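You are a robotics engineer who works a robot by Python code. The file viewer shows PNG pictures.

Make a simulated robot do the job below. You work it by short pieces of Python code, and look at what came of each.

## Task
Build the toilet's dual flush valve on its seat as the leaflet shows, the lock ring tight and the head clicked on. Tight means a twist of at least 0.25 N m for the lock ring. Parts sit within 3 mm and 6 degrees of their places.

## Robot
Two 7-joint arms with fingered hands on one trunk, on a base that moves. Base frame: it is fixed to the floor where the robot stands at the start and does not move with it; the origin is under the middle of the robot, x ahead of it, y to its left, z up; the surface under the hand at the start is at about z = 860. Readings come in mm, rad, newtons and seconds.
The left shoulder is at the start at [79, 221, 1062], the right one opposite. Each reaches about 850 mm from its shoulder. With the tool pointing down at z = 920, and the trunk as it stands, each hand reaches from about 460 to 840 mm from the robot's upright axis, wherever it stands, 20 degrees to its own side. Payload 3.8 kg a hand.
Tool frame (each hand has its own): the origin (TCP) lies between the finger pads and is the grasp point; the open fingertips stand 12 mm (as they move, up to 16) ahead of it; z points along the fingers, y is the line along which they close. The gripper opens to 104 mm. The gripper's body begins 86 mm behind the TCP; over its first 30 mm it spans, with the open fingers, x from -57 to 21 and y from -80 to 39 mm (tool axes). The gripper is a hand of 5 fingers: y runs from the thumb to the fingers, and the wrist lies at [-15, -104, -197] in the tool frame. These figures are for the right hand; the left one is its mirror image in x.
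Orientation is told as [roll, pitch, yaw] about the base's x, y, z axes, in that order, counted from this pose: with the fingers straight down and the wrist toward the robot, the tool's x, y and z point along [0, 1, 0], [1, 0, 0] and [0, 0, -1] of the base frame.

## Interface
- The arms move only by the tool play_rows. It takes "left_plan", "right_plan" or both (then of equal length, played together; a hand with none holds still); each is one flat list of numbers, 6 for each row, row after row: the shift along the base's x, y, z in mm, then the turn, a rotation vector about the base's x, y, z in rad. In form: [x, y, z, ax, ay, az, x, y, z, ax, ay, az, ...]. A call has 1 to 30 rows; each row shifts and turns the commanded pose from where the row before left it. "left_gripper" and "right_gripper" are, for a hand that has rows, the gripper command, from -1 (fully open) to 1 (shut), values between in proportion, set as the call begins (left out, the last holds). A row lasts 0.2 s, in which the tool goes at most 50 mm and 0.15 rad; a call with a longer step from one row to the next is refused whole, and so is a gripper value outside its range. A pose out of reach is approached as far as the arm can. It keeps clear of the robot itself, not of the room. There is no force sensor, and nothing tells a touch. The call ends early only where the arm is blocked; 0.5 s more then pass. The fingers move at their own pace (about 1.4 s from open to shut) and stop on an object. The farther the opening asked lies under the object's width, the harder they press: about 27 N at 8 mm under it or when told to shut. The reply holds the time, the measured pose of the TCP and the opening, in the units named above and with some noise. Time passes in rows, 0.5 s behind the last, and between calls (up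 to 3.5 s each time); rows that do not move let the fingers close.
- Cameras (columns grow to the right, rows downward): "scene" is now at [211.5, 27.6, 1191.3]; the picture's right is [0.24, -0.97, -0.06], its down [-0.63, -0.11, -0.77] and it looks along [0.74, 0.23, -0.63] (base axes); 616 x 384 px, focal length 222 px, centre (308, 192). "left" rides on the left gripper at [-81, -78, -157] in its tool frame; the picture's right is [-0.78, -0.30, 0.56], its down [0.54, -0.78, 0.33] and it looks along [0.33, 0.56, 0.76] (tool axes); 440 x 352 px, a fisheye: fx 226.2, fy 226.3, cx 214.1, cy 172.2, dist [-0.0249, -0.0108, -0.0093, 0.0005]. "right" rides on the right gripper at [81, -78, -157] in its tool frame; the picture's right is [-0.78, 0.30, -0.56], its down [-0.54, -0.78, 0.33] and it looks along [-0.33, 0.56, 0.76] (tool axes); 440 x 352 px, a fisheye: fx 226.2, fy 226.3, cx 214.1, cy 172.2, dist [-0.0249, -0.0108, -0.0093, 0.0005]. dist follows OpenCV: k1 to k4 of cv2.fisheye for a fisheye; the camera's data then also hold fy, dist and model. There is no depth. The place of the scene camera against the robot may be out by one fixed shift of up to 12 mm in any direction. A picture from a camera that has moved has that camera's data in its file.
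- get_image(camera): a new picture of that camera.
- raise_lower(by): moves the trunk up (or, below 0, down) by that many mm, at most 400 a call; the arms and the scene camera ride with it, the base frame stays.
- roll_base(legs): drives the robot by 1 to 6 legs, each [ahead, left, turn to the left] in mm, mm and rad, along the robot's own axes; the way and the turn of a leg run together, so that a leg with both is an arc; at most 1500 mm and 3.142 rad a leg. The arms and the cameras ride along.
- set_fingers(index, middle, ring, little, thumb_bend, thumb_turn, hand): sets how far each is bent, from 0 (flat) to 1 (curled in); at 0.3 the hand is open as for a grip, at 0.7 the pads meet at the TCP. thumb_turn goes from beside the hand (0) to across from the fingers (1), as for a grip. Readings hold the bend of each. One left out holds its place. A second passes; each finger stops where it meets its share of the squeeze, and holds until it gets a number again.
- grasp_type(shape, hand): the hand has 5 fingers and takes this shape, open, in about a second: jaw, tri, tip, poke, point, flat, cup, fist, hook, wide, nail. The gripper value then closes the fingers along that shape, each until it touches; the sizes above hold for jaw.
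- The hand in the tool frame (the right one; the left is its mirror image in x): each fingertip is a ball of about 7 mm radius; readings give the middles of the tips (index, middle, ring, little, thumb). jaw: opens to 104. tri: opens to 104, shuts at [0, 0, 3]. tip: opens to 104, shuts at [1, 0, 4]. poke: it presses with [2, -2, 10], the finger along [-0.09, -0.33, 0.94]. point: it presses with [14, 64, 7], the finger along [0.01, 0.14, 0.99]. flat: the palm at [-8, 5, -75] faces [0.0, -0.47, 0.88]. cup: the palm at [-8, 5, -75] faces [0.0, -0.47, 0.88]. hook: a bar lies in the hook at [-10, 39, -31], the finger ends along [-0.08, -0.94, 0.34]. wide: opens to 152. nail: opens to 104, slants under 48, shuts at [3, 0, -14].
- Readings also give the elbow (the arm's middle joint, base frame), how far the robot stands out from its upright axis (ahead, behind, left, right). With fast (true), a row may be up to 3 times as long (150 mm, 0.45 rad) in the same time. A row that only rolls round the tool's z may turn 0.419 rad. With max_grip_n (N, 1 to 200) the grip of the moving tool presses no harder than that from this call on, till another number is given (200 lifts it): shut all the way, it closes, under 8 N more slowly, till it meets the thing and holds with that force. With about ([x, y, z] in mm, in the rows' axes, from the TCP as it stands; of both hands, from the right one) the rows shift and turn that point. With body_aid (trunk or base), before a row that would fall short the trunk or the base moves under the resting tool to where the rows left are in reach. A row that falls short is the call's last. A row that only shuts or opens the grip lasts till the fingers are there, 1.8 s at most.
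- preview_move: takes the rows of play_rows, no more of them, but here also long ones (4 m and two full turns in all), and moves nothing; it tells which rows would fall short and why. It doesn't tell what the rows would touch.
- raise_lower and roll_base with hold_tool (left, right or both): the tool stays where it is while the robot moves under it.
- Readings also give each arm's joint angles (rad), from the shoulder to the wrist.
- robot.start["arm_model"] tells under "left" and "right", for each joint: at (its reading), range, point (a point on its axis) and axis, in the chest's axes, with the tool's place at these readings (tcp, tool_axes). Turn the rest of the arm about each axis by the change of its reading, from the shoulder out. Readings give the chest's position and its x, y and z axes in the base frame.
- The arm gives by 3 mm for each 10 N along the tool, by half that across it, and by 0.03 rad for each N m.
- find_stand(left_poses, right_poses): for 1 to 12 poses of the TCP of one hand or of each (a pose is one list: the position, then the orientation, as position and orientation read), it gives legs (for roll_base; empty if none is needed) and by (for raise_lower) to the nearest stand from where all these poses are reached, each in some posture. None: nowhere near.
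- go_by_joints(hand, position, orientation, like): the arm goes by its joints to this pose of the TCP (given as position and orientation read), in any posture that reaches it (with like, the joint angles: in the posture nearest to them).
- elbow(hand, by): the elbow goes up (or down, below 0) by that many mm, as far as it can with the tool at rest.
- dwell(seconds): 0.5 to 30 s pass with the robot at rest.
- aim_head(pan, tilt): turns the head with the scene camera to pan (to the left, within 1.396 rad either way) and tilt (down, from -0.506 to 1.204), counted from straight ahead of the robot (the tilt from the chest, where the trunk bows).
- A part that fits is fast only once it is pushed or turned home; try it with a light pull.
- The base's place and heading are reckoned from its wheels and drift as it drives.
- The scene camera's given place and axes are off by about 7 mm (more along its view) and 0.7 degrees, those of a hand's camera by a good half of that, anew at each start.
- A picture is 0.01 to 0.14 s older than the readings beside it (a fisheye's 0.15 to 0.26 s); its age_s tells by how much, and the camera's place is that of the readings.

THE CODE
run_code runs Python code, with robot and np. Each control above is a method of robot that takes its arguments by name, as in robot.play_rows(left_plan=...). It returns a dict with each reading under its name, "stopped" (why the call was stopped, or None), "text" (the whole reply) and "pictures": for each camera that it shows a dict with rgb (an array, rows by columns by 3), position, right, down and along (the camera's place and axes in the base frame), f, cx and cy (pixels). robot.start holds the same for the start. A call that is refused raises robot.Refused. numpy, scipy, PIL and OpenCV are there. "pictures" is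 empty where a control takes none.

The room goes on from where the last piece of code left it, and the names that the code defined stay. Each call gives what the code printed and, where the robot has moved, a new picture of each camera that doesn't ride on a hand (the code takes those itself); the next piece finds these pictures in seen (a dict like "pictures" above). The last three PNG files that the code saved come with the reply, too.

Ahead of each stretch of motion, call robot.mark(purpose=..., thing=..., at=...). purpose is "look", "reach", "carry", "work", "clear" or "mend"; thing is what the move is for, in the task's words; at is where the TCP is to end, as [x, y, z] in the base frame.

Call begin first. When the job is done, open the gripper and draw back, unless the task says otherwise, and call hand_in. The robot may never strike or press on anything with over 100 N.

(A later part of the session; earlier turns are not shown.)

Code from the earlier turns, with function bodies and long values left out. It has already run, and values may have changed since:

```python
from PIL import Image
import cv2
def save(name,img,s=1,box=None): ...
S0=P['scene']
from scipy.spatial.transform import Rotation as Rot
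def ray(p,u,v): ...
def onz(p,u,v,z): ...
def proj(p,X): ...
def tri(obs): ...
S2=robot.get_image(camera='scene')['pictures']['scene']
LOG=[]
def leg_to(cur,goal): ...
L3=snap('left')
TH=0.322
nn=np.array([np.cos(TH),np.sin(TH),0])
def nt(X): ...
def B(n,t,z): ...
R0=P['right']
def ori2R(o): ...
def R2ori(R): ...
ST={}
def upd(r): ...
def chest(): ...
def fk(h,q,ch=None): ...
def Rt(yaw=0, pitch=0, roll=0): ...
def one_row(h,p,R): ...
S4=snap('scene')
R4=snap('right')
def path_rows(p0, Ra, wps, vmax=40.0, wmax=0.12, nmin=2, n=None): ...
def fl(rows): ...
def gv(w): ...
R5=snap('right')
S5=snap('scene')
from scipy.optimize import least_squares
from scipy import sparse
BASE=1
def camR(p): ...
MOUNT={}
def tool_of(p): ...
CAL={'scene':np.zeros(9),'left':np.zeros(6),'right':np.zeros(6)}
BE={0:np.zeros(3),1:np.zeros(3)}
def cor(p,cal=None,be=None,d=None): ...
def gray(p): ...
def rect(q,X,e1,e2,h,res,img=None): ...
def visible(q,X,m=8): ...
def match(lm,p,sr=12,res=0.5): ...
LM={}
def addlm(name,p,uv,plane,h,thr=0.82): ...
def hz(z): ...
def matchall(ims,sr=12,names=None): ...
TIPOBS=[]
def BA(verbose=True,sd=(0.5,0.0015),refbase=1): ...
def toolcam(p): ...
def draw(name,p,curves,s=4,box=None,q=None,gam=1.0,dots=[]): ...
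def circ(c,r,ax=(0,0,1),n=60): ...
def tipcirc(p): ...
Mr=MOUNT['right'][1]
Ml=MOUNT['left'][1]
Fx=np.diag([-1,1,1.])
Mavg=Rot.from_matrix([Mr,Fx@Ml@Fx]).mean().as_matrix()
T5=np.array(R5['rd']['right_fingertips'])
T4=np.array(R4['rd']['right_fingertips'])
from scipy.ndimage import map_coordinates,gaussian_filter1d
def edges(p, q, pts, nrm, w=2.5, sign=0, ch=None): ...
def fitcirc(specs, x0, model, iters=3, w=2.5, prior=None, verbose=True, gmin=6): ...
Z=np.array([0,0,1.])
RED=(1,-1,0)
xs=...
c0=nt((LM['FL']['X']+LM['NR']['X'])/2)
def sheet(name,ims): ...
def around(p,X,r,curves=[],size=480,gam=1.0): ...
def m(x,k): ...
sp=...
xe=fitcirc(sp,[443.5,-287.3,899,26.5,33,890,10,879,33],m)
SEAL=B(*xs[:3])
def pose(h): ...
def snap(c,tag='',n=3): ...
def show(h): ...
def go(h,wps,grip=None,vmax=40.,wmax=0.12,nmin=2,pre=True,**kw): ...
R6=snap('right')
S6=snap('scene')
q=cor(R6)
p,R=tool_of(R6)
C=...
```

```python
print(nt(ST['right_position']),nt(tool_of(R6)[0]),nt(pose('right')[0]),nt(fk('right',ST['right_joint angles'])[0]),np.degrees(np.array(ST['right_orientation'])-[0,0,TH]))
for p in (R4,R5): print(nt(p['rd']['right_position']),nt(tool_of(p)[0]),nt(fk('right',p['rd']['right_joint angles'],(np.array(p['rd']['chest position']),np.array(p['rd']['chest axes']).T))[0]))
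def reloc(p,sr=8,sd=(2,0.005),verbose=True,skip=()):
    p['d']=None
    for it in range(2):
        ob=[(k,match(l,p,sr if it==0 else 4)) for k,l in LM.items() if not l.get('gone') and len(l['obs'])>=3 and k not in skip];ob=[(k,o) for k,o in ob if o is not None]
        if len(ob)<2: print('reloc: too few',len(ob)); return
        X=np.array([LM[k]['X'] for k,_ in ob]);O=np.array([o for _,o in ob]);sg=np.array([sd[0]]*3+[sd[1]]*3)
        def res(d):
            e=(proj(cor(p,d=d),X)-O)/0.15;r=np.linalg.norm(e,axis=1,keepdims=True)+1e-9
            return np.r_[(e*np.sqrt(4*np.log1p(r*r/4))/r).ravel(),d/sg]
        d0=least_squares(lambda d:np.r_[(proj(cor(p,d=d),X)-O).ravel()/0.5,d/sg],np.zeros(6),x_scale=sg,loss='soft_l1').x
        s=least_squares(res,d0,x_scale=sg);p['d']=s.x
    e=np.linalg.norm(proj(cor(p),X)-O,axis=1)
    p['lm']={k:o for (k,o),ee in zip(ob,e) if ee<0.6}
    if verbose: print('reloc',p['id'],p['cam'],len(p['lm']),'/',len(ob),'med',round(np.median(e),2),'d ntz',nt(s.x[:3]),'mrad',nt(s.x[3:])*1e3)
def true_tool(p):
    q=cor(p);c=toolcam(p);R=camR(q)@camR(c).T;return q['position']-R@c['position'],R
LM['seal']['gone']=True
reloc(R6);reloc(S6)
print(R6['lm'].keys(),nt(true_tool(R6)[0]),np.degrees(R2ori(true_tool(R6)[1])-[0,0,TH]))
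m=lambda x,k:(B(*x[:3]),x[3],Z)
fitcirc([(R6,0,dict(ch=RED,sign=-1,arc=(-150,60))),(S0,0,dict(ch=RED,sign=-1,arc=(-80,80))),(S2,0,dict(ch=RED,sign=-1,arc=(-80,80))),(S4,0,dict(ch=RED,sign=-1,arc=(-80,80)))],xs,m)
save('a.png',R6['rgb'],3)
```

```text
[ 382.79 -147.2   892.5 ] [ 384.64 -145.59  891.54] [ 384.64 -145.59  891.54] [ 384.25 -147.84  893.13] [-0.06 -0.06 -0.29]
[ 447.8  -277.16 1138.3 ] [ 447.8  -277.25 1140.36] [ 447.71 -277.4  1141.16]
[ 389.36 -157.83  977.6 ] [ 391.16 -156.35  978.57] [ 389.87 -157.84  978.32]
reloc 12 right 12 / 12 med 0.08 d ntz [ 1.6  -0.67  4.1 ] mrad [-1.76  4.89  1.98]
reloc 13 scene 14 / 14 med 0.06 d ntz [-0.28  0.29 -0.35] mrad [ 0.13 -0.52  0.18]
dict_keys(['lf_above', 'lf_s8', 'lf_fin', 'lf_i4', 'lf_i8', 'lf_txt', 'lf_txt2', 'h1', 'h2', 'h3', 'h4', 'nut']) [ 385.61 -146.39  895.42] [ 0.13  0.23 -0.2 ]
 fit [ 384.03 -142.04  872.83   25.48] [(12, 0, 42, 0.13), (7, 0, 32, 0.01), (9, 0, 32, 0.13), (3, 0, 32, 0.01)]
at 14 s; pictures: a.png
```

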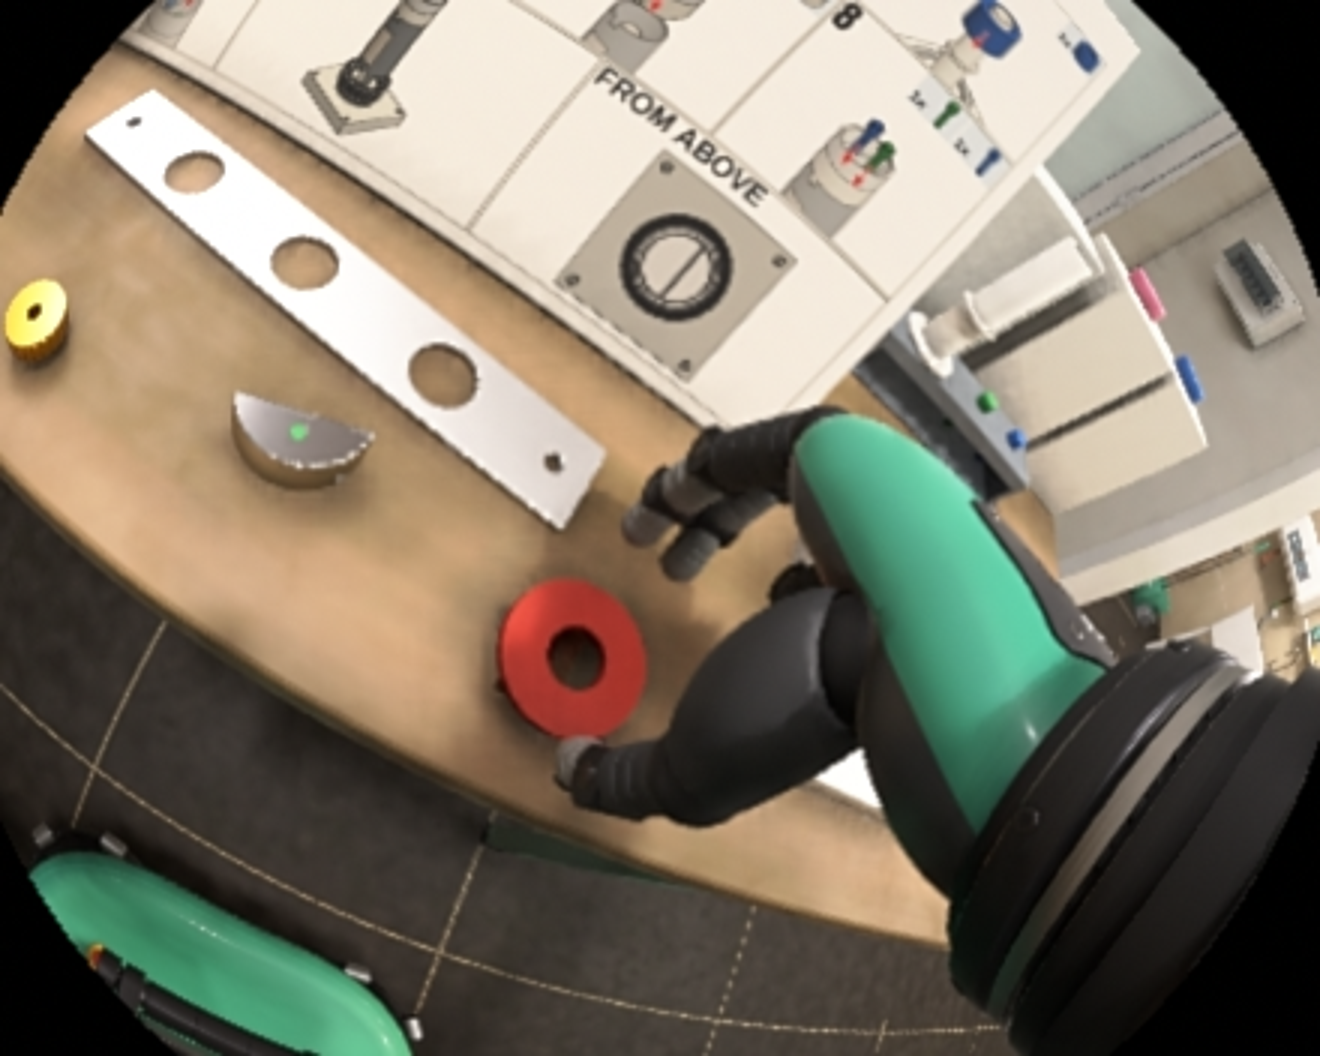

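```python
for p in(R6,S6):
    for k,o in p['lm'].items(): LM[k]['obs'][p['id']]=o
BA(sd=(1.0,0.0025))
m=lambda x,k:(B(*x[:3]),x[3],Z)
xs=fitcirc([(R6,0,dict(ch=RED,sign=-1,arc=(-150,60))),(R5,0,dict(ch=RED,sign=-1)),(S0,0,dict(ch=RED,sign=-1,arc=(-80,80))),(S2,0,dict(ch=RED,sign=-1,arc=(-80,80))),(S4,0,dict(ch=RED,sign=-1,arc=(-80,80)))],xs,m)
SEAL=B(*xs[:3])
def mseat(x,k):
    z,r={'in':(x[2],x[3]),'out':(x[2],x[4]),'hole':(x[5],x[6]),'floor':(x[5],x[3]),'foot':(x[7],x[8])}[k]
    return B(x[0],x[1],z),r,Z
spseat=sp
xe=fitcirc(spseat,xe,mseat);SEAT=B(*xe[:3]);print(nt(LM['h4']['X']),nt((LM['FL']['X']+LM['NR']['X'])/2))
LAST={}
def look(h,verbose=True,**kw):
    p=snap(h);reloc(p,verbose=verbose,**kw);LAST[h]=p;T=true_tool(p)
    if verbose: print('  true',h,nt(T[0]),'rpy',np.degrees(R2ori(T[1])-[0,0,TH]))
    return p
def gov(h,wps,grip=None,vmax=40.,wmax=0.12,nmin=2,pre=True,start=None,**kw):
    # like go, but from the pose that the last look found
    if isinstance(wps,tuple): wps=[wps]
    p0,Ra=start or true_tool(LAST[h]); rows=path_rows(p0,Ra,wps,vmax,wmax,nmin)
    for i in range(0,len(rows),30):
        a={h+'_plan':fl(rows[i:i+30])}
        if pre:
            t=robot.preview_move(**a)['text']
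            if 'short' in t.split('\n')[0]: print('PREVIEW:',t); return None
        if grip is not None: a[h+'_gripper']=float(grip)
        r=upd(robot.play_rows(**a,**kw))
        if r['stopped']: break
    show(h);p=look(h);T=true_tool(p)
    print('  err ntz',nt(T[0]-wps[-1][0]),'deg',np.degrees(nt(Rot.from_matrix(T[1]@wps[-1][1].T).as_rotvec())));return p
LAST['right']=R6;print(nt(true_tool(R6)[0]))
R7=gov('right',(SEAL+B(-0.5,0,3.2),Rt()),grip=gv(62),vmax=10)
def tips(p,idx=(0,1,4),r=6,q=None):
    P_,R=true_tool(p);q=q or cor(p)
    return [circ(P_+R@np.array(T),r,P_+R@np.array(T)-q['position'],30) for T in np.array(p['rd'][p['cam']+'_fingertips'])[list(idx)]]
S7=snap('scene');reloc(S7)
sheet('a.png',[around(R7,SEAL,55,tips(R7)+[circ(SEAL,25.5)],700,0.7),around(S7,SEAL,55,tips(R7,q=cor(S7))+[circ(SEAL,25.5)],700,0.7)])
```

```text
scene [  1.19   1.38   9.05 -11.6    3.7   13.05  -2.28  -6.29  -7.45] +- [0.95 3.52 2.21 2.01 2.94 2.12 2.19 2.01 4.05]
left [-3.14  3.12  1.59 -6.31 -0.37 -2.19] +- [1.67 1.4  1.83 2.83 2.94 2.68]
right [ 2.69 -2.33 -0.57 -1.1   2.83  1.41] +- [0.69 0.79 1.9  2.76 2.28 2.32]
{0: array([1.42, 0.55, 2.02])}
2 right 20 med px 0.08 d [ 0.3  -0.25 -0.31 -0.29 -0.96 -0.88]
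3 scene 23 med px 0.07 d [-0.14 -0.16  0.04  0.38  0.2   0.45]
4 right 20 med px 0.08 d [ 0.25 -0.24 -0.3  -0.31 -1.05 -0.93]
5 right 21 med px 0.09 d [-0.46 -0.03 -0.76  0.11  2.11 -0.71]
6 scene 19 med px 0.06 d [-0.05  0.09 -0.07  0.19  0.32  0.2 ]
7 scene 21 med px 0.05 d [-0.15 -0.12  0.23  0.25  0.19 -1.17]
8 scene 11 med px 0.05 d [ 0.18  0.03 -0.02 -0.45 -0.6  -0.19]
9 scene 6 med px 0.12 d [ 0.31 -0.34  0.05  0.31 -0.11 -0.6 ]
10 left 21 med px 0.13 d [-0.34  0.14  0.41 -0.34  0.88  0.35]
11 right 16 med px 0.05 d [ 0.    0.29  0.37  0.71 -0.84  0.43]
12 right 12 med px 0.08 d [ 0.27 -0.04  1.16 -1.03  0.17  1.11]
13 scene 14 med px 0.05 d [-0.17  0.1  -0.13  0.26  0.01  0.21]
 fit [ 384.27 -142.44  868.26   25.82] [(12, 0, 42, 0.13), (5, 0, 72, 0.12), (7, 0, 32, 0.01), (9, 0, 32, 0.01), (3, 0, 32, 0.13)]
 fit [ 443.68 -289.07  896.1    26.69   33.25  886.55   10.58  879.     33.  ] [(7, 'in', 64, 0.13), (7, 'hole', 68, 0.24), (9, 'in', 64, 0.25), (9, 'hole', 72, 0.12), (3, 'in', 62, 0.25), (3, 'hole', 72, 0.24), (9, 'out', 17, 0.13), (7, 'out', 20, 0.12), (3, 'out', 19, 0.13), (4, 'in', 64, 0.13), (4, 'hole', 72, 0.26), (11, 'in', 64, 0.13), (11, 'hole', 72, 0.63)]
[ 447.83 -111.12  859.1 ] [ 444.37 -288.83  875.49]
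[ 384.89 -145.78  892.74]
right ntz [ 384.04 -143.49  871.97] rpy [ 0.12  0.12 -0.28] open 61.4 q [1.728, 0.559, -1.456, 2.082, -2.251, 1.621, -1.663] elb [ 236.42 -481.04 1041.9 ] t 15.3
reloc 14 right 9 / 9 med 0.04 d ntz [ 0.23  0.98 -1.17] mrad [0.4  1.08 0.24]
  true right [ 384.11 -142.43  870.69] rpy [ 0.14  0.19 -0.27]
  err ntz [ 0.34  0.01 -0.78] deg [ 0.14  0.18 -0.27]
reloc 15 scene 16 / 16 med 0.08 d ntz [-0.24  0.01 -0.18] mrad [ 0.38 -0.24  0.23]
at 15 s; pictures: scene, a.png
```

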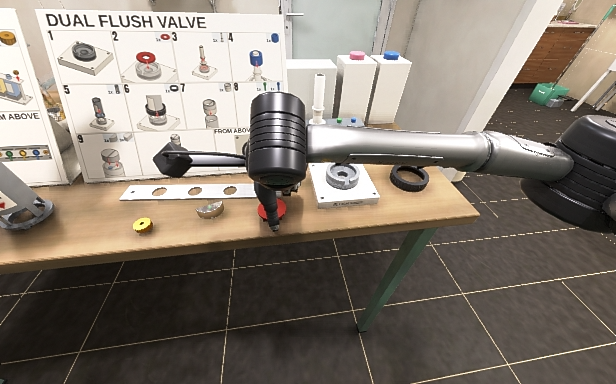

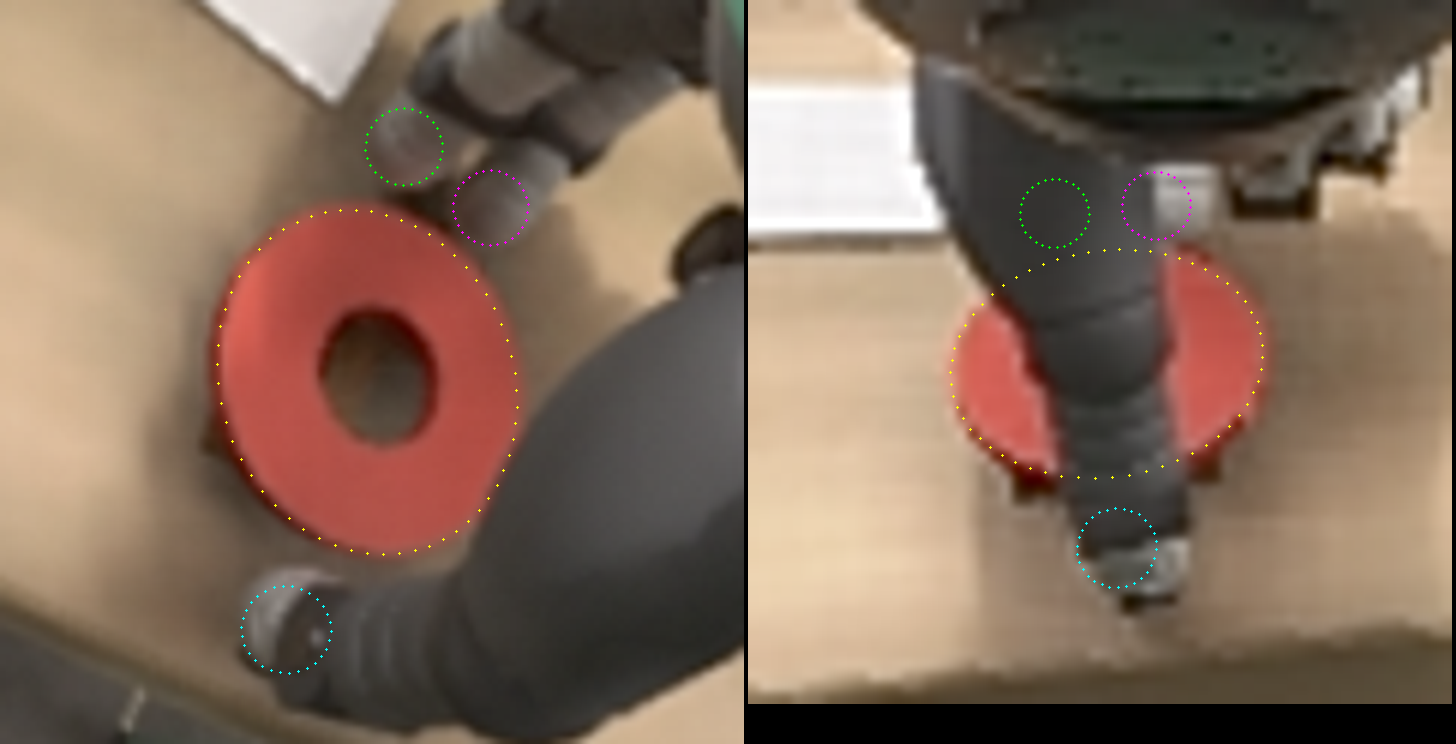

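```python
L7=snap('left');reloc(L7)
P_,R_=true_tool(R7)
P5,Rr5=true_tool(R5)
sheet('a.png',[around(S7,SEAL,48,tips(R7,q=cor(S7)),720,0.6),around(S5,P5,75,tips(R5,q=cor(S5)),720,0.6)])
sheet('b.png',[around(L7,SEAL+[0,0,10],60,tips(R7,q=cor(L7)),720,0.6),around(S4,true_tool(R4)[0],85,tips(R4,(0,1,2,3,4),q=cor(S4)),720,0.6)])
print(nt(LM['green']['X']-LM['blue']['X']),nt(LM['h1']['X']-LM['h3']['X']),nt(LM['h0']['X']-LM['h4']['X']),nt(LM['FL']['X']-LM['FR']['X']))
```

```text
reloc 16 left 21 / 21 med 0.1 d ntz [ 0.39  0.25 -0.53] mrad [0.65 0.19 1.28]
[ 1.13 40.28  0.15] [ 13.49 136.62  -0.39] [ 23.24 237.8   -0.12] [  1.76 102.    -0.36]
at 15 s; pictures: a.png, b.png
```

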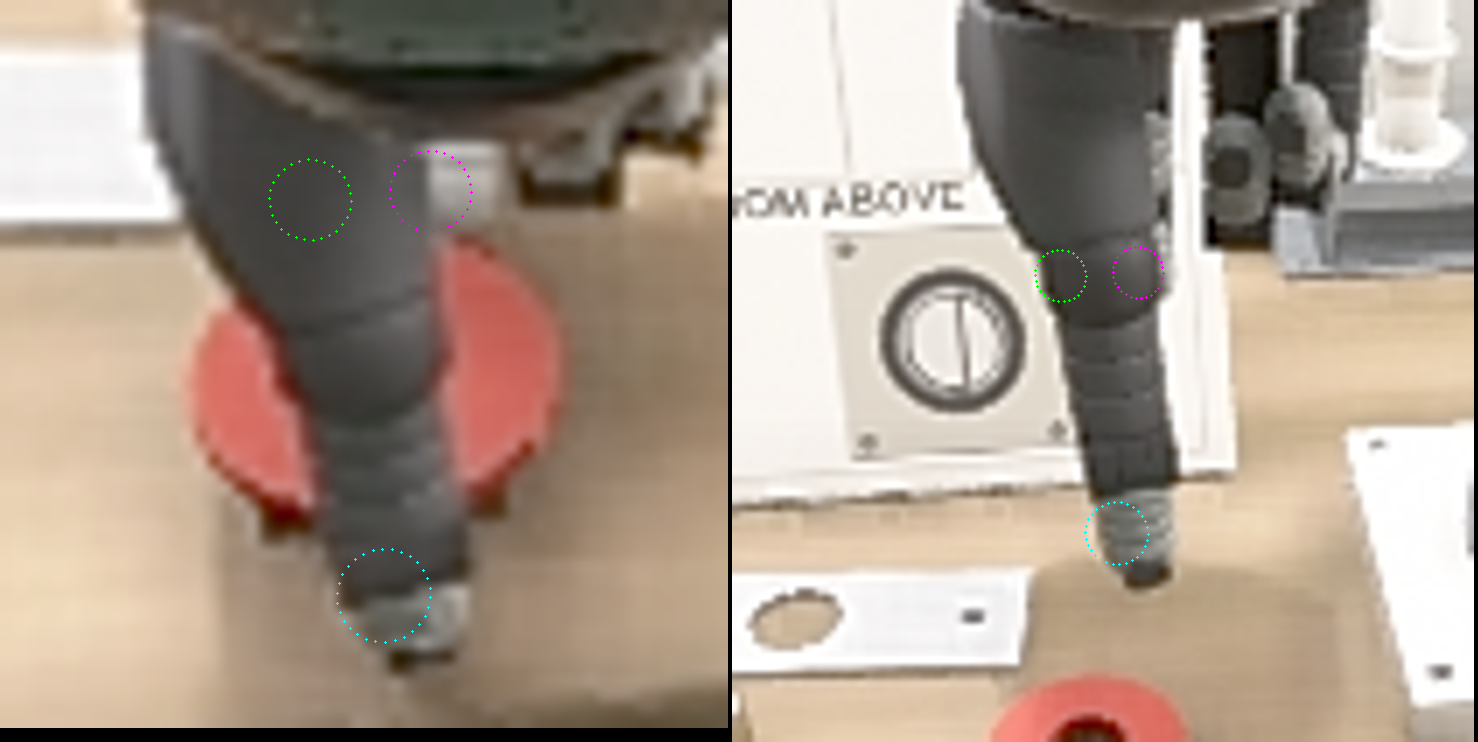

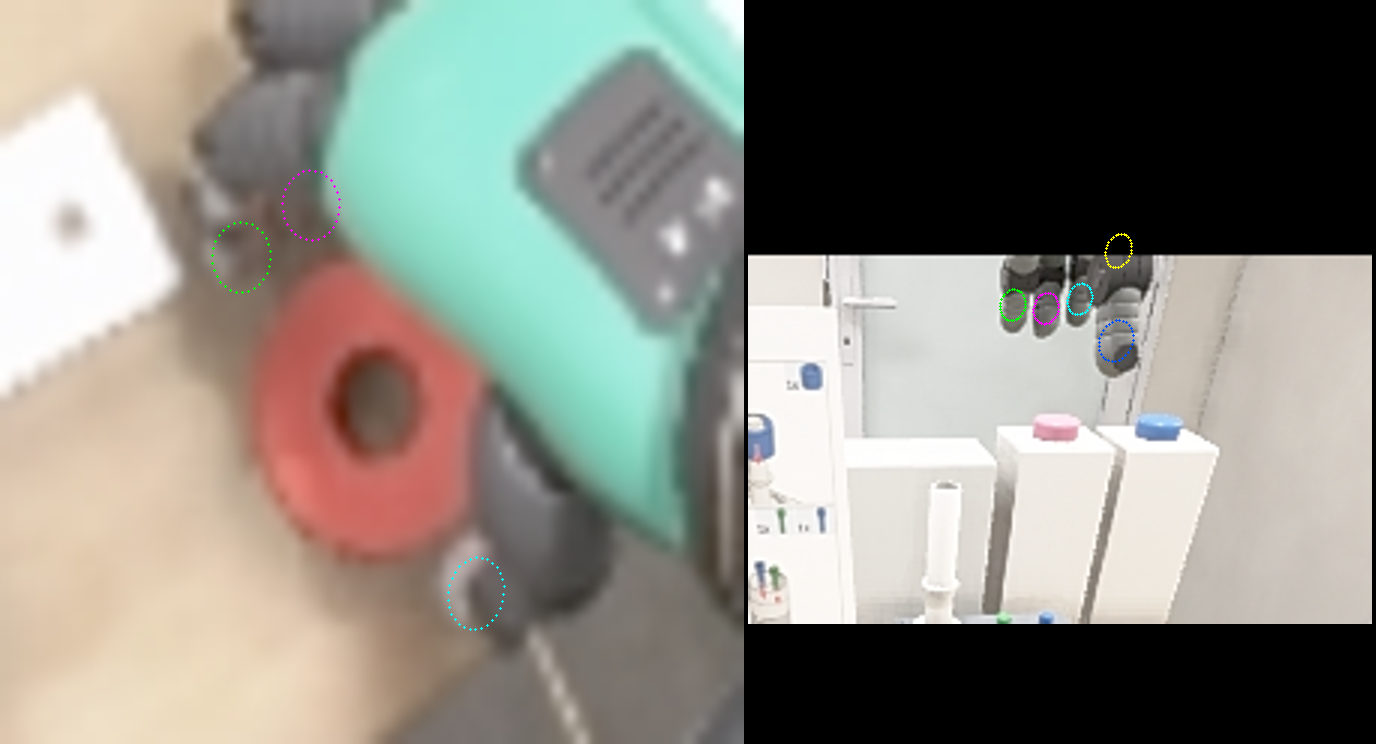

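```python
CROSS=[]
def addcross(s,h,i,duv,sg):
    P_,R_=true_tool(h);T=np.array(h['rd'][h['cam']+'_fingertips'][i]);CROSS.append((s,h,T,proj(cor(s),P_+R_@T)[0]+duv,sg))
for i,d in((0,(0,2.1)),(1,(-.2,2.5)),(2,(-.3,2.2)),(4,(-.2,2.5))): addcross(S4,R4,i,np.array(d),1.0)
addcross(S7,R7,4,np.array([1.5,.9]),1.);addcross(S7,R7,1,np.array([2,-.2]),1.);addcross(S5,R5,4,np.array([1.9,2.2]),1.3)
LMPRI=[(['h2'],lambda a:(a[2]-862.5)/2.),(['green','blue'],lambda a,b:(np.linalg.norm(a-b)-40)/0.25)]
def adopt(*ps):
    for p in ps:
        for k,o in p.get('lm',{}).items(): LM[k]['obs'][p['id']]=o
adopt(R7,S7,L7)
from scipy.optimize._numdiff import approx_derivative,group_columns
def BA(verbose=True,sd=(1.0,0.0025),refbase=1):
    names=[k for k,l in LM.items() if len(l['obs'])>=2]
    ids=sorted({i for k in names for i in LM[k]['obs']})
    bases=sorted({LOG[i]['base'] for i in ids}-{refbase})
    off={'scene':0,'left':9,'right':15};nb=21;ni=nb+3*len(bases);nl=ni+6*len(ids)
    D0=[LOG[i].get('d') if LOG[i].get('d') is not None else np.zeros(6) for i in ids]
    x0=np.r_[CAL['scene'],CAL['left'],CAL['right'],np.array([BE.get(b,np.zeros(3)) for b in bases]).ravel(),np.ravel(D0),np.array([LM[k]['X'] for k in names]).ravel()]
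    per={i:[(j,LM[k]['obs'][i]) for j,k in enumerate(names) if i in LM[k]['obs']] for i in ids}
    sig=np.r_[[5,5,7,.009,.009,.009,7,7,7],[3,3,4,.005,.005,.005]*2,[25,25,.03]*len(bases),np.ravel([([sd[0]]*3+[sd[1]]*3) if LOG[i]['cam']!='scene' else [.6]*3+[.0015]*3 for i in ids])]
    def cam(x,a,i):
        p=LOG[i];c=p['cam'];b=p['base']
        return cor(p,x[off[c]:off[c]+(9 if c=='scene' else 6)],x[nb+3*bases.index(b):][:3] if b in bases else np.zeros(3),x[ni+6*a:][:6])
    def tc(x,p):
        t,M=MOUNT[p['cam']];c=x[off[p['cam']]:][:6];return t+M@c[:3],M@Rot.from_rotvec(c[3:]).as_matrix()
    def res(x):
        out=[];X=x[nl:].reshape(-1,3);Q={}
        for a,i in enumerate(ids):
            Q[i]=cam(x,a,i)
            e=(proj(Q[i],X[[j for j,_ in per[i]]])-np.array([o for _,o in per[i]]))/0.2
            r=np.linalg.norm(e,axis=1,keepdims=True)+1e-9; e=e*np.sqrt(4*np.log1p(r*r/4))/r
            out.append(e.ravel())
        out.append(x[:nl]/sig)
        for p,T,uv,s in TIPOBS:
            o,Rc=tc(x,p);q=dict(p);q.update(position=o,right=Rc[:,0],down=Rc[:,1],along=Rc[:,2]);out.append((proj(q,T)[0]-uv)/s)
        for s,h,T,uv,sg in CROSS:
            o,Rc=tc(x,h);q=Q[h['id']];R=np.array([q['right'],q['down'],q['along']]).T@Rc.T
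            out.append((proj(Q[s['id']],q['position']+R@(T-o))[0]-uv)/sg)
        for ks,f in LMPRI: out.append([f(*[X[names.index(k)] for k in ks])])
        return np.concatenate(out)
    m=len(res(x0));J=sparse.lil_matrix((m,len(x0)));r=0
    def setcam(r,i):
        a=ids.index(i);c=LOG[i]['cam'];J[r:r+2,off[c]:off[c]+(9 if c=='scene' else 6)]=1
        if LOG[i]['base'] in bases: k=nb+3*bases.index(LOG[i]['base']);J[r:r+2,k:k+3]=1
        J[r:r+2,ni+6*a:ni+6*a+6]=1
    for i in ids:
        for j,_ in per[i]: setcam(r,i);J[r:r+2,nl+3*j:nl+3*j+3]=1;r+=2
    for k in range(nl): J[r+k,k]=1
    r+=nl
    for p,*_ in TIPOBS: J[r:r+2,off[p['cam']]:off[p['cam']]+6]=1;r+=2
    for s,h,*_ in CROSS: setcam(r,s['id']);setcam(r,h['id']);r+=2
    for ks,f in LMPRI:
        for k in ks: j=names.index(k);J[r,nl+3*j:nl+3*j+3]=1
        r+=1
    J=J.tocsr();g=group_columns(J);xs_=np.r_[sig,np.ones(len(x0)-nl)*3]
    jac=lambda x:approx_derivative(res,x,method='2-point',abs_step=xs_*1e-4,sparsity=(J,g)).toarray()
    s=least_squares(res,x0,jac=jac,x_scale=xs_,max_nfev=25,ftol=1e-6);x=s.x
    cov=np.sqrt(np.diag(np.linalg.inv(s.jac.T@s.jac+1e-9*np.eye(len(x)))))
    CAL['scene']=x[:9];CAL['left']=x[9:15];CAL['right']=x[15:21]
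    for a,b in enumerate(bases): BE[b]=x[nb+3*a:][:3]
    for a,i in enumerate(ids): LOG[i]['d']=x[ni+6*a:][:6]
    for j,k in enumerate(names):
        LM[k]['X']=x[nl+3*j:][:3];LM[k]['sd']=cov[nl+3*j:][:3]
        l=LM[k];p=LOG[l['ref'][0]];q=cor(p);q['g']=gray(p);d=ray(q,*l['ref'][1]);X=q['position']+d*((l['X']-q['position'])@d)
        l['T']=cv2.GaussianBlur(rect(q,X,l['e1'],l['e2'],l['h'],0.5),(0,0),1.5)
    if verbose:
        for c in off: 
            n=9 if c=='scene' else 6;sc=np.array([1,1,1,1e3,1e3,1e3,1,1,1])[:n];print(c,CAL[c]*sc,'+-',cov[off[c]:off[c]+n]*sc)
        print({b:BE[b]*[1,1,1e3] for b in bases},'h4',nt(LM['h4']['X']),'plate',nt((LM['FL']['X']+LM['NR']['X'])/2))
BA()
m=lambda x,k:(B(*x[:3]),x[3],Z)
xs=fitcirc([(R7,0,dict(ch=RED,sign=-1,arc=(-100,60))),(R6,0,dict(ch=RED,sign=-1,arc=(-150,60))),(R5,0,dict(ch=RED,sign=-1)),(S0,0,dict(ch=RED,sign=-1,arc=(-80,80))),(S2,0,dict(ch=RED,sign=-1,arc=(-80,80))),(S4,0,dict(ch=RED,sign=-1,arc=(-80,80)))],xs+[0,0,3,0],m)
SEAL=B(*xs[:3]);xe[[2,5]]+=3
xe=fitcirc(spseat,xe,mseat);SEAT=B(*xe[:3]);print('tool',nt(true_tool(R7)[0]))
```

```text
scene [  1.33   0.63   8.4  -12.4    4.26  13.5   -2.51  -4.98  -6.02] +- [0.65 3.16 1.84 1.31 2.51 1.66 1.73 1.54 3.56]
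left [-4.27  3.38  0.43 -7.04  0.49 -1.84] +- [1.33 1.13 1.28 2.36 2.42 2.32]
right [ 2.76 -2.93 -3.08 -2.34  2.41  1.37] +- [0.57 0.68 0.94 2.41 1.89 1.99]
{0: array([ 0.97, -0.09,  1.71])} h4 [ 446.14 -110.4   862.55] plate [ 442.6  -287.47  878.83]
 fit [ 382.9  -141.57  871.75   25.74] [(14, 0, 32, 0.57), (12, 0, 42, 0.13), (5, 0, 72, 0.12), (7, 0, 32, 0.06), (9, 0, 32, 0.12), (3, 0, 32, 0.12)]
 fit [ 441.97 -287.73  899.32   26.59   33.12  889.79   10.54  879.     33.  ] [(7, 'in', 64, 0.13), (7, 'hole', 68, 0.24), (9, 'in', 64, 0.26), (9, 'hole', 72, 0.12), (3, 'in', 62, 0.13), (3, 'hole', 72, 0.24), (9, 'out', 17, 0.13), (7, 'out', 20, 0.12), (3, 'out', 19, 0.12), (4, 'in', 64, 0.13), (4, 'hole', 72, 0.26), (11, 'in', 64, 0.13), (11, 'hole', 72, 0.63)]
tool [ 384.15 -142.97  871.39]
at 15 s; pictures: none, as the robot has not moved
```

```python
def rel(h,d,n=1,grip=None,rot=(0,0,0),hold=0,**kw):
    rows=[np.r_[np.array(d)/n,np.array(rot)/n]]*n+[np.zeros(6)]*hold
    a={h+'_plan':fl(rows)}
    if grip is not None: a[h+'_gripper']=float(grip)
    return upd(robot.play_rows(**a,**kw))
def shut(h,f,grip=1.0): 
    r=upd(robot.play_rows(**{h+'_plan':[0]*6,h+'_gripper':float(grip)},max_grip_n=f));print('open',ST[h+'_opening'],ST[h+'_fingertips'],ST[h+'_bend']);return r
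def mark(pu,th,at=None):
    robot.mark(purpose=pu,thing=th,**({} if at is None else dict(at=[float(x) for x in at])))
mark('reach','the seal',SEAL+[0,0,3])
rel('right',B(-1.5,1.3,3.2),2)
shut('right',7)
R8=look('right')
sheet('a.png',[around(R8,SEAL,55,tips(R8)+[circ(SEAL,25.5)],700,0.7)])
```

```text
open 44.2 [[9.0, 30.0, 3.7], [-9.0, 28.7, 4.8], [-24.1, -7.1, -60.6], [-36.1, -7.8, -65.4], [0.2, -31.1, 3.8]] [0.52, 0.53, 0.98, 0.99, 0.53, 1.0]
reloc 17 right 10 / 10 med 0.04 d ntz [-0.48  0.34 -1.44] mrad [1.59 3.51 2.15]
  true right [ 382.88 -141.3   872.84] rpy [ 0.22  0.08 -0.2 ]
at 18 s; pictures: scene, a.png
```

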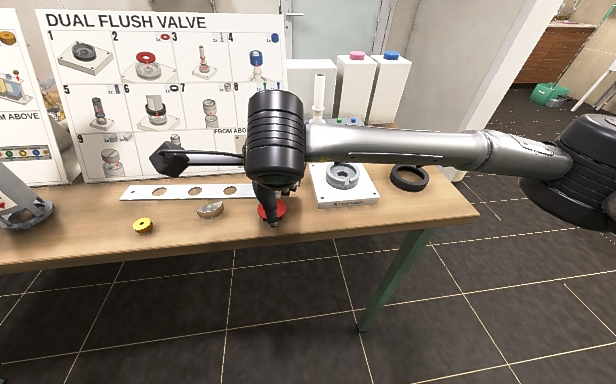

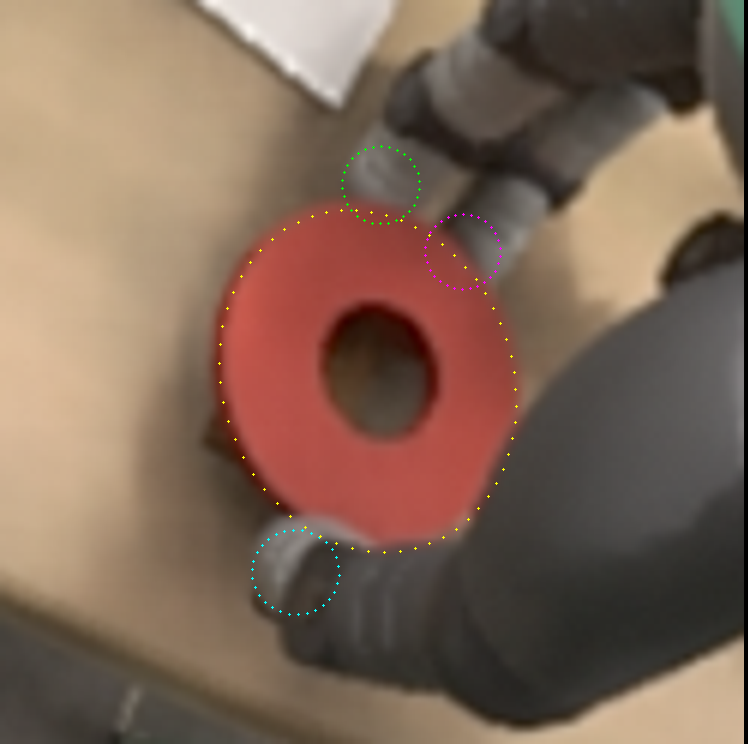

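```python
mark('carry','the seal',SEAT+[0,0,12])
p0,_=true_tool(R8)
R9=gov('right',[(p0+B(2,-3,25),Rt()),(B(420,-235,932),Rt()),(SEAT+B(-0.5,0,20),Rt())],vmax=30)
S9=snap('scene');reloc(S9)
sheet('a.png',[around(R9,SEAT,60,[circ(SEAT,26.5),circ(SEAT,33)],700,0.7),around(S9,SEAT,60,[circ(SEAT,26.5),circ(SEAT,33)],700,0.7)])
save('b.png',R9['rgb'],3)
```

```text
right ntz [ 441.21 -288.31  923.64] rpy [-0.45 -0.43  0.18] open 18.3 q [1.756, 0.958, -1.321, 2.054, -2.089, 1.457, -2.07] elb [ 164.36 -577.28 1054.9 ] t 19.6
reloc 18 right 8 / 8 med 0.2 d ntz [ 1.03  0.96 -1.18] mrad [-4.52  5.71 -1.54]
  true right [ 441.13 -288.07  922.49] rpy [-0.71 -0.1   0.11]
  err ntz [-0.34 -0.34  3.17] deg [-0.71 -0.1   0.11]
reloc 19 scene 21 / 21 med 0.07 d ntz [-0.21 -0.   -0.03] mrad [ 0.03 -0.15  0.23]
at 24 s; pictures: scene, a.png, b.png
```

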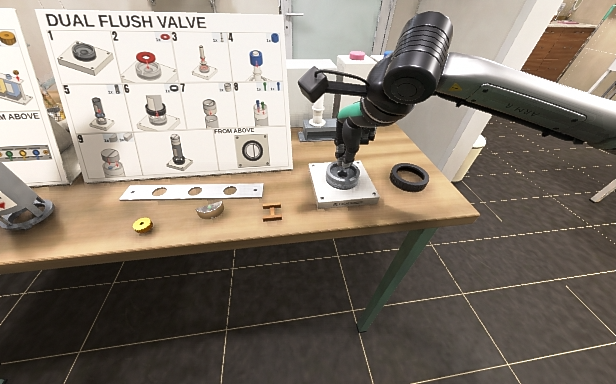

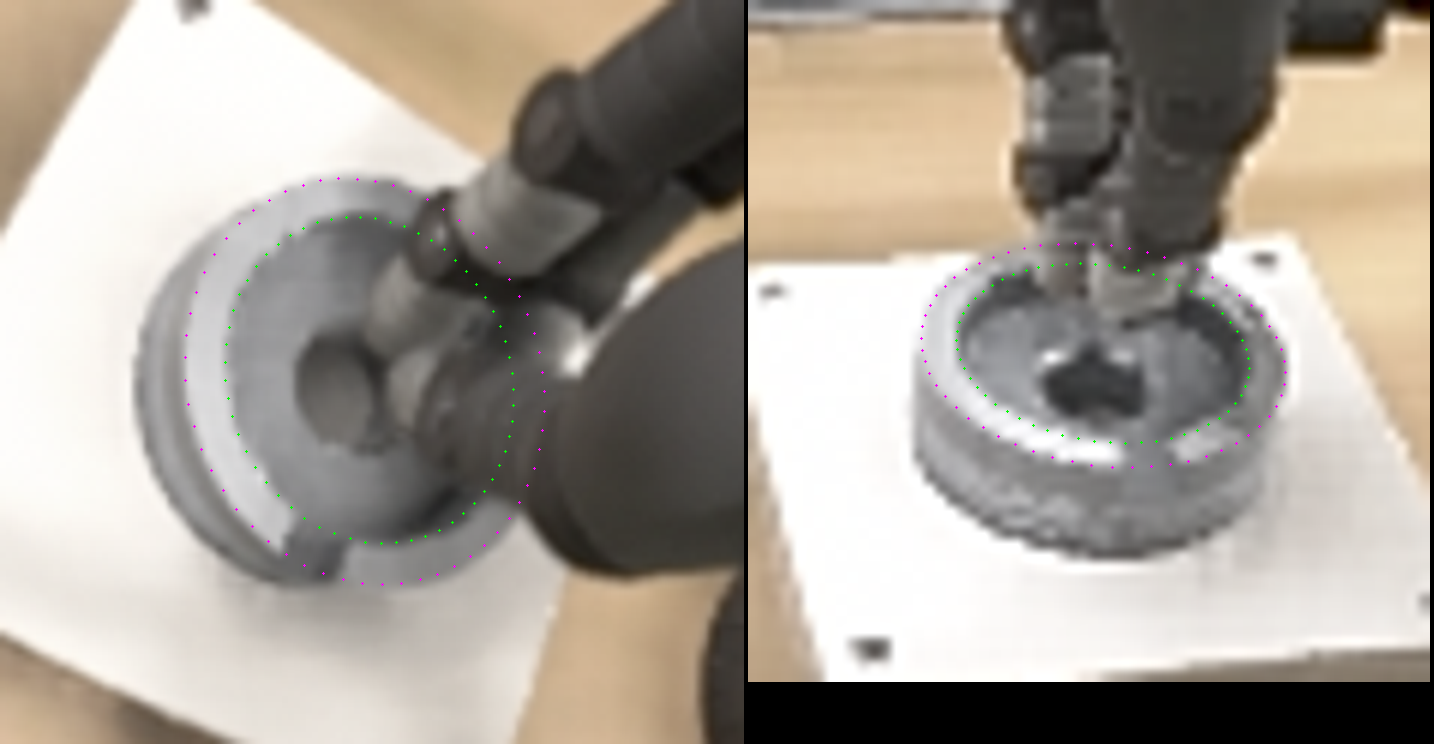

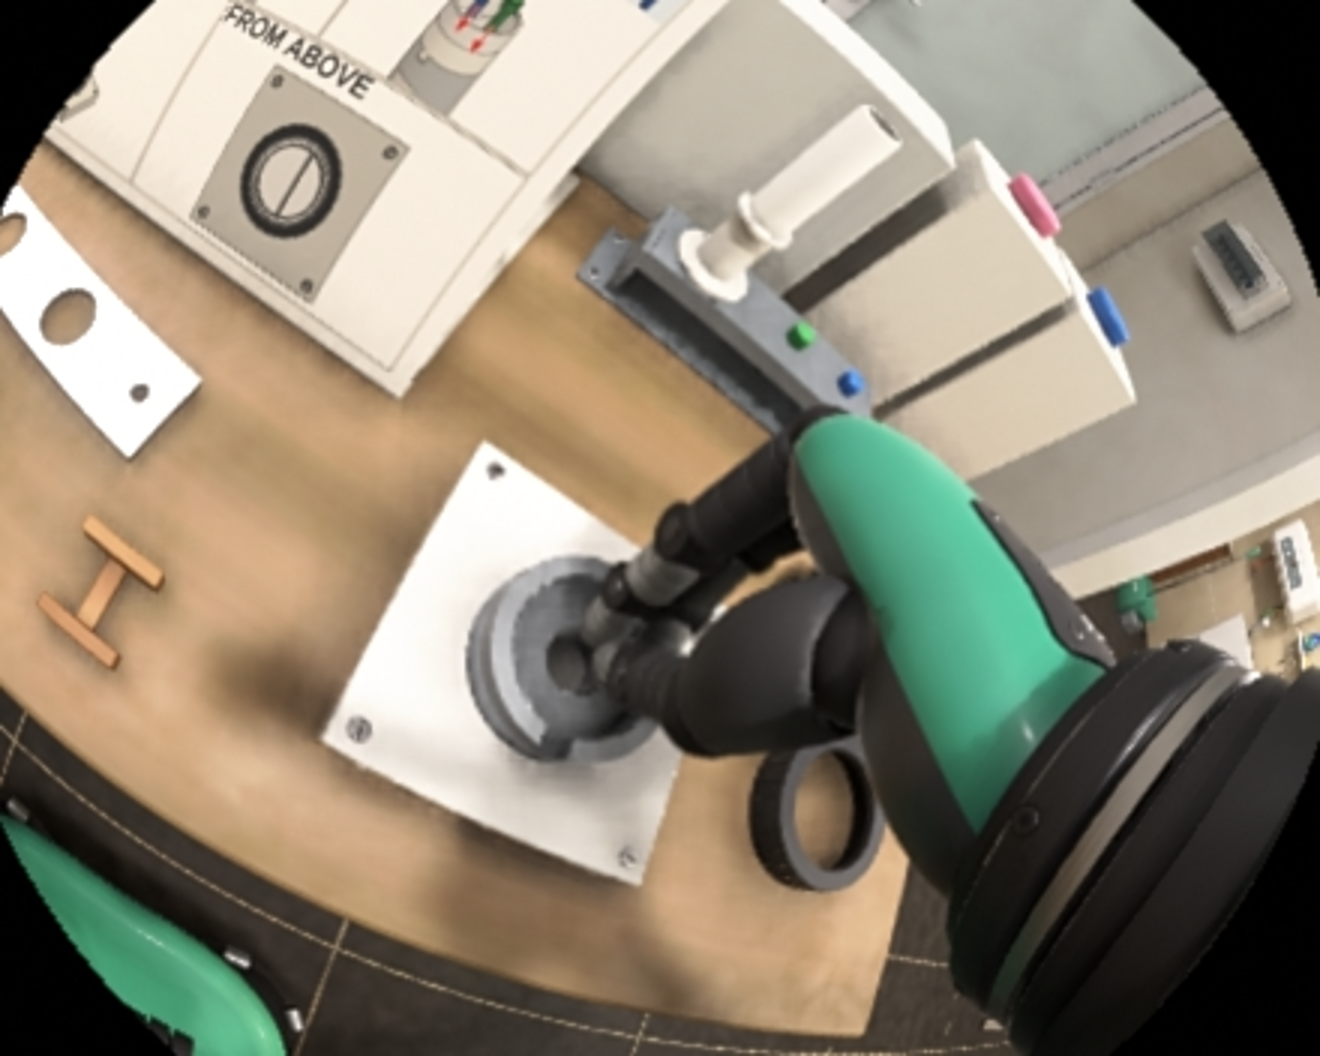

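```python
L9=snap('left')
def reds(p):
    f=np.asarray(p['f32']);mk=((f[...,0]>1.9*f[...,1])&(f[...,0]>1.9*f[...,2])&(f[...,0]>45)&(np.abs(f[...,1]-f[...,2])<22)).astype(np.uint8)
    n,lab,st,ce=cv2.connectedComponentsWithStats(mk);return [(np.round(ce[i],1).tolist(),int(st[i,4])) for i in range(1,n) if st[i,4]>2]
for p in(S9,R9,L9): print(p['cam'],reds(p))
save('a.png',S9['rgb'],2.5);save('b.png',L9['rgb'],3)
print(ST['right_fingertips'],ST['right_bend'])
```

```text
scene [([164.9, 36.3], 18), ([145.4, 57.1], 132), ([17.5, 78.0], 4), ([1.7, 205.0], 18)]
right [([153.7, 7.7], 3), ([158.3, 14.3], 3)]
left [([250.2, 84.7], 6), ([246.0, 87.2], 5), ([241.2, 114.9], 106), ([379.3, 314.7], 14)]
[[8.8, 16.3, 3.9], [-9.3, 15.0, 4.1], [-24.8, -6.9, -56.4], [-35.6, -8.3, -61.7], [-0.7, -16.3, 3.6]] [0.63, 0.64, 0.95, 0.96, 0.63, 1.0]
at 24 s; pictures: a.png, b.png
```

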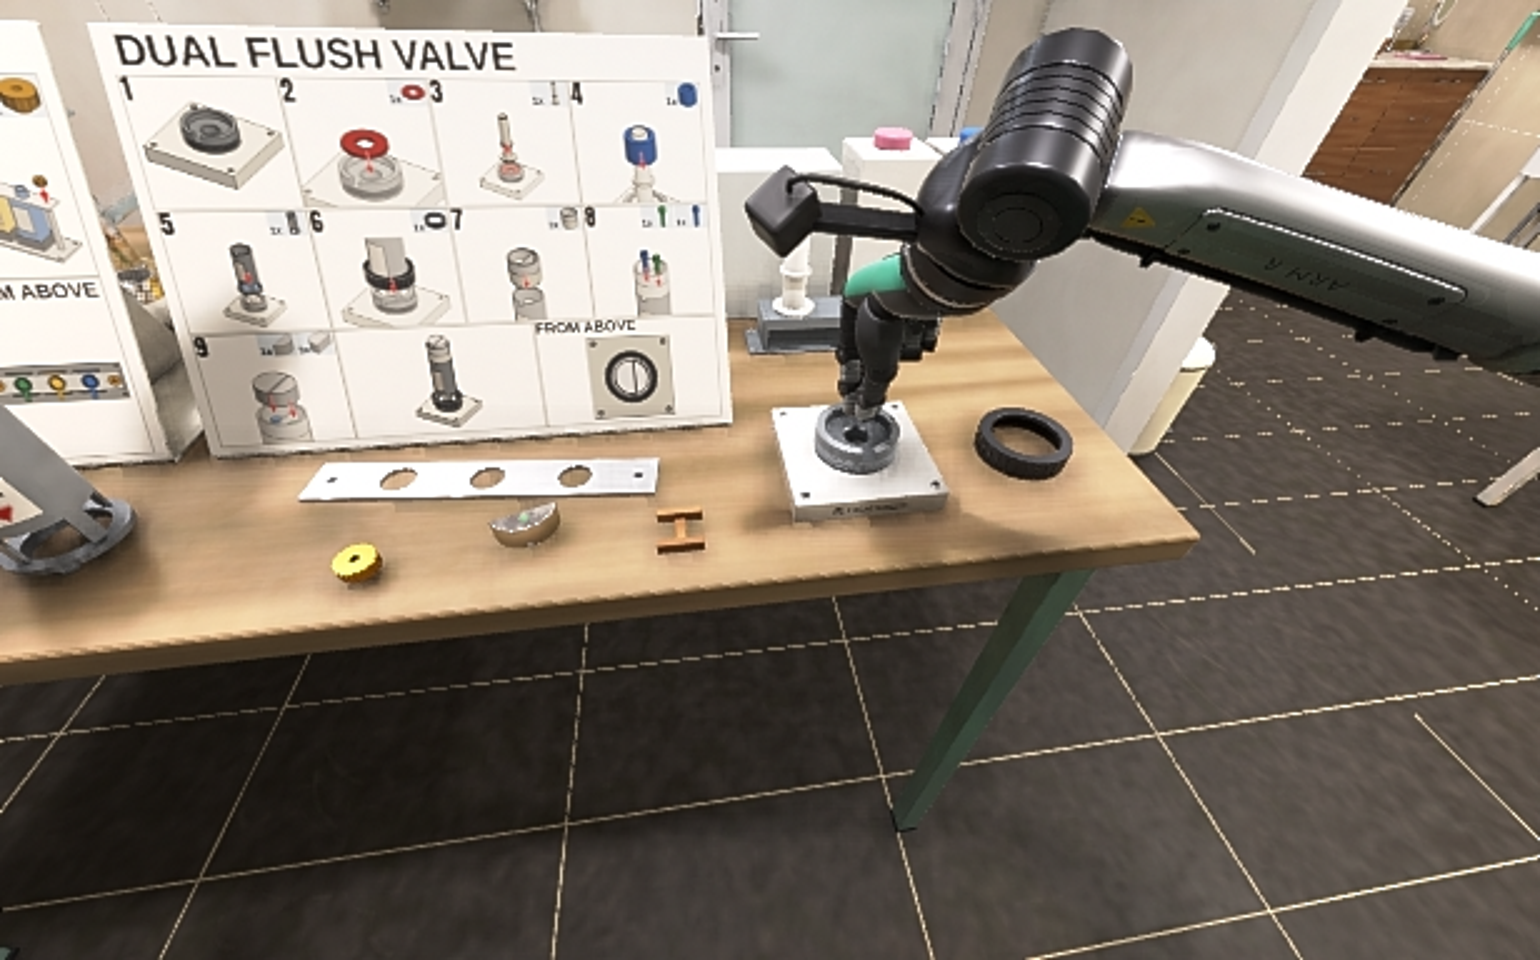

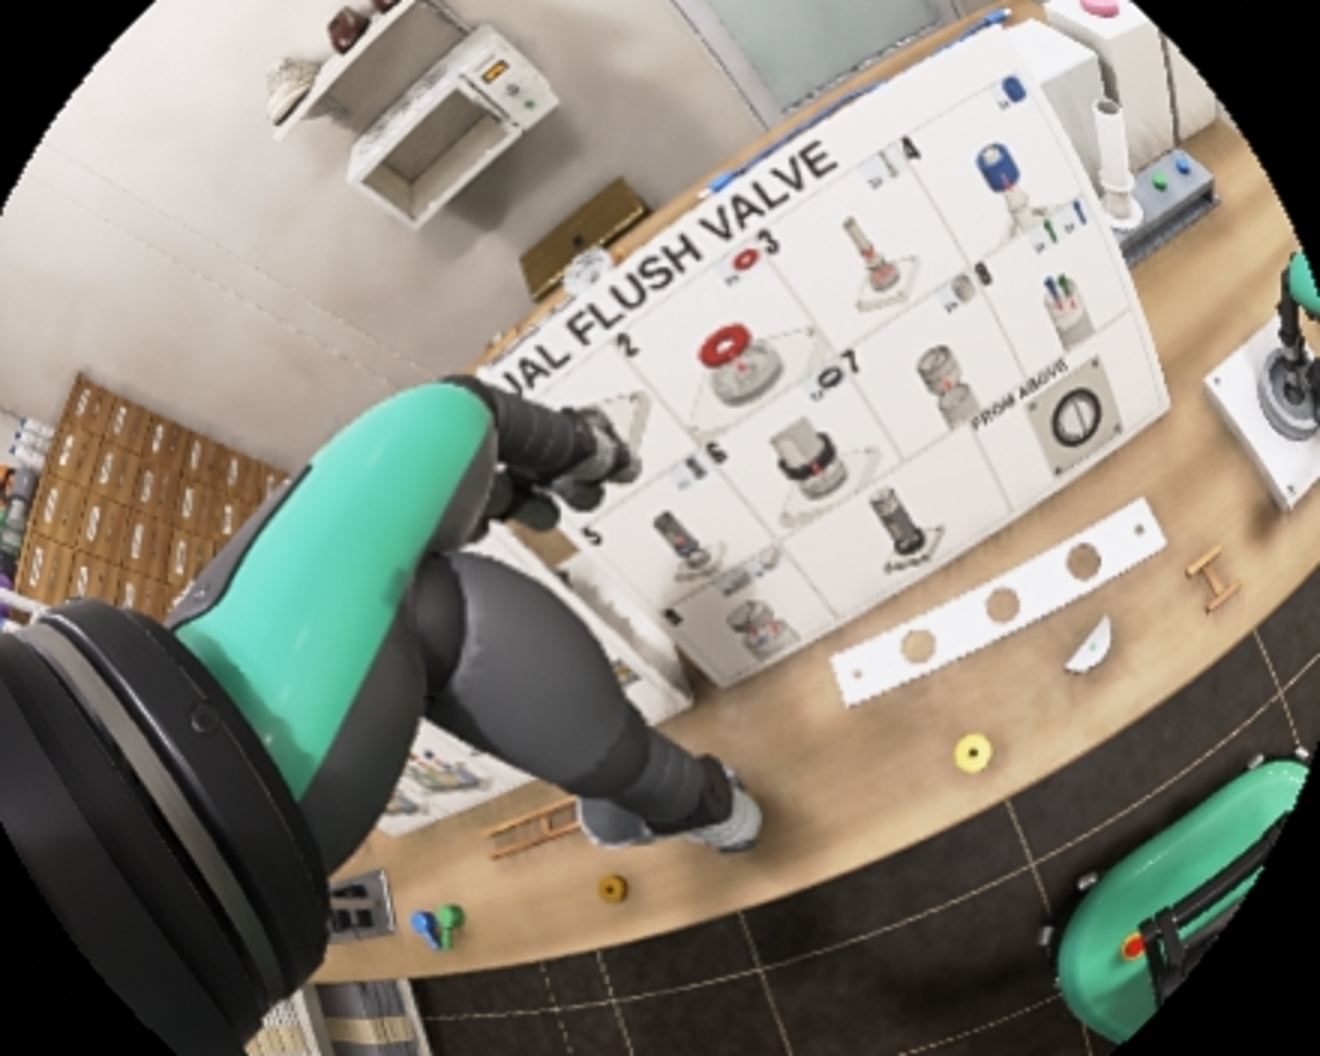

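```python
mark('mend','the seal')
upd(robot.aim_head(pan=0.0,tilt=1.15))
S10=snap('scene');print(reds(S10));save('a.png',(255*(S10['f32']/255)**0.7),2.5)
```

```text
[([75.7, 250.2], 89)]
at 25 s; pictures: scene, a.png
```

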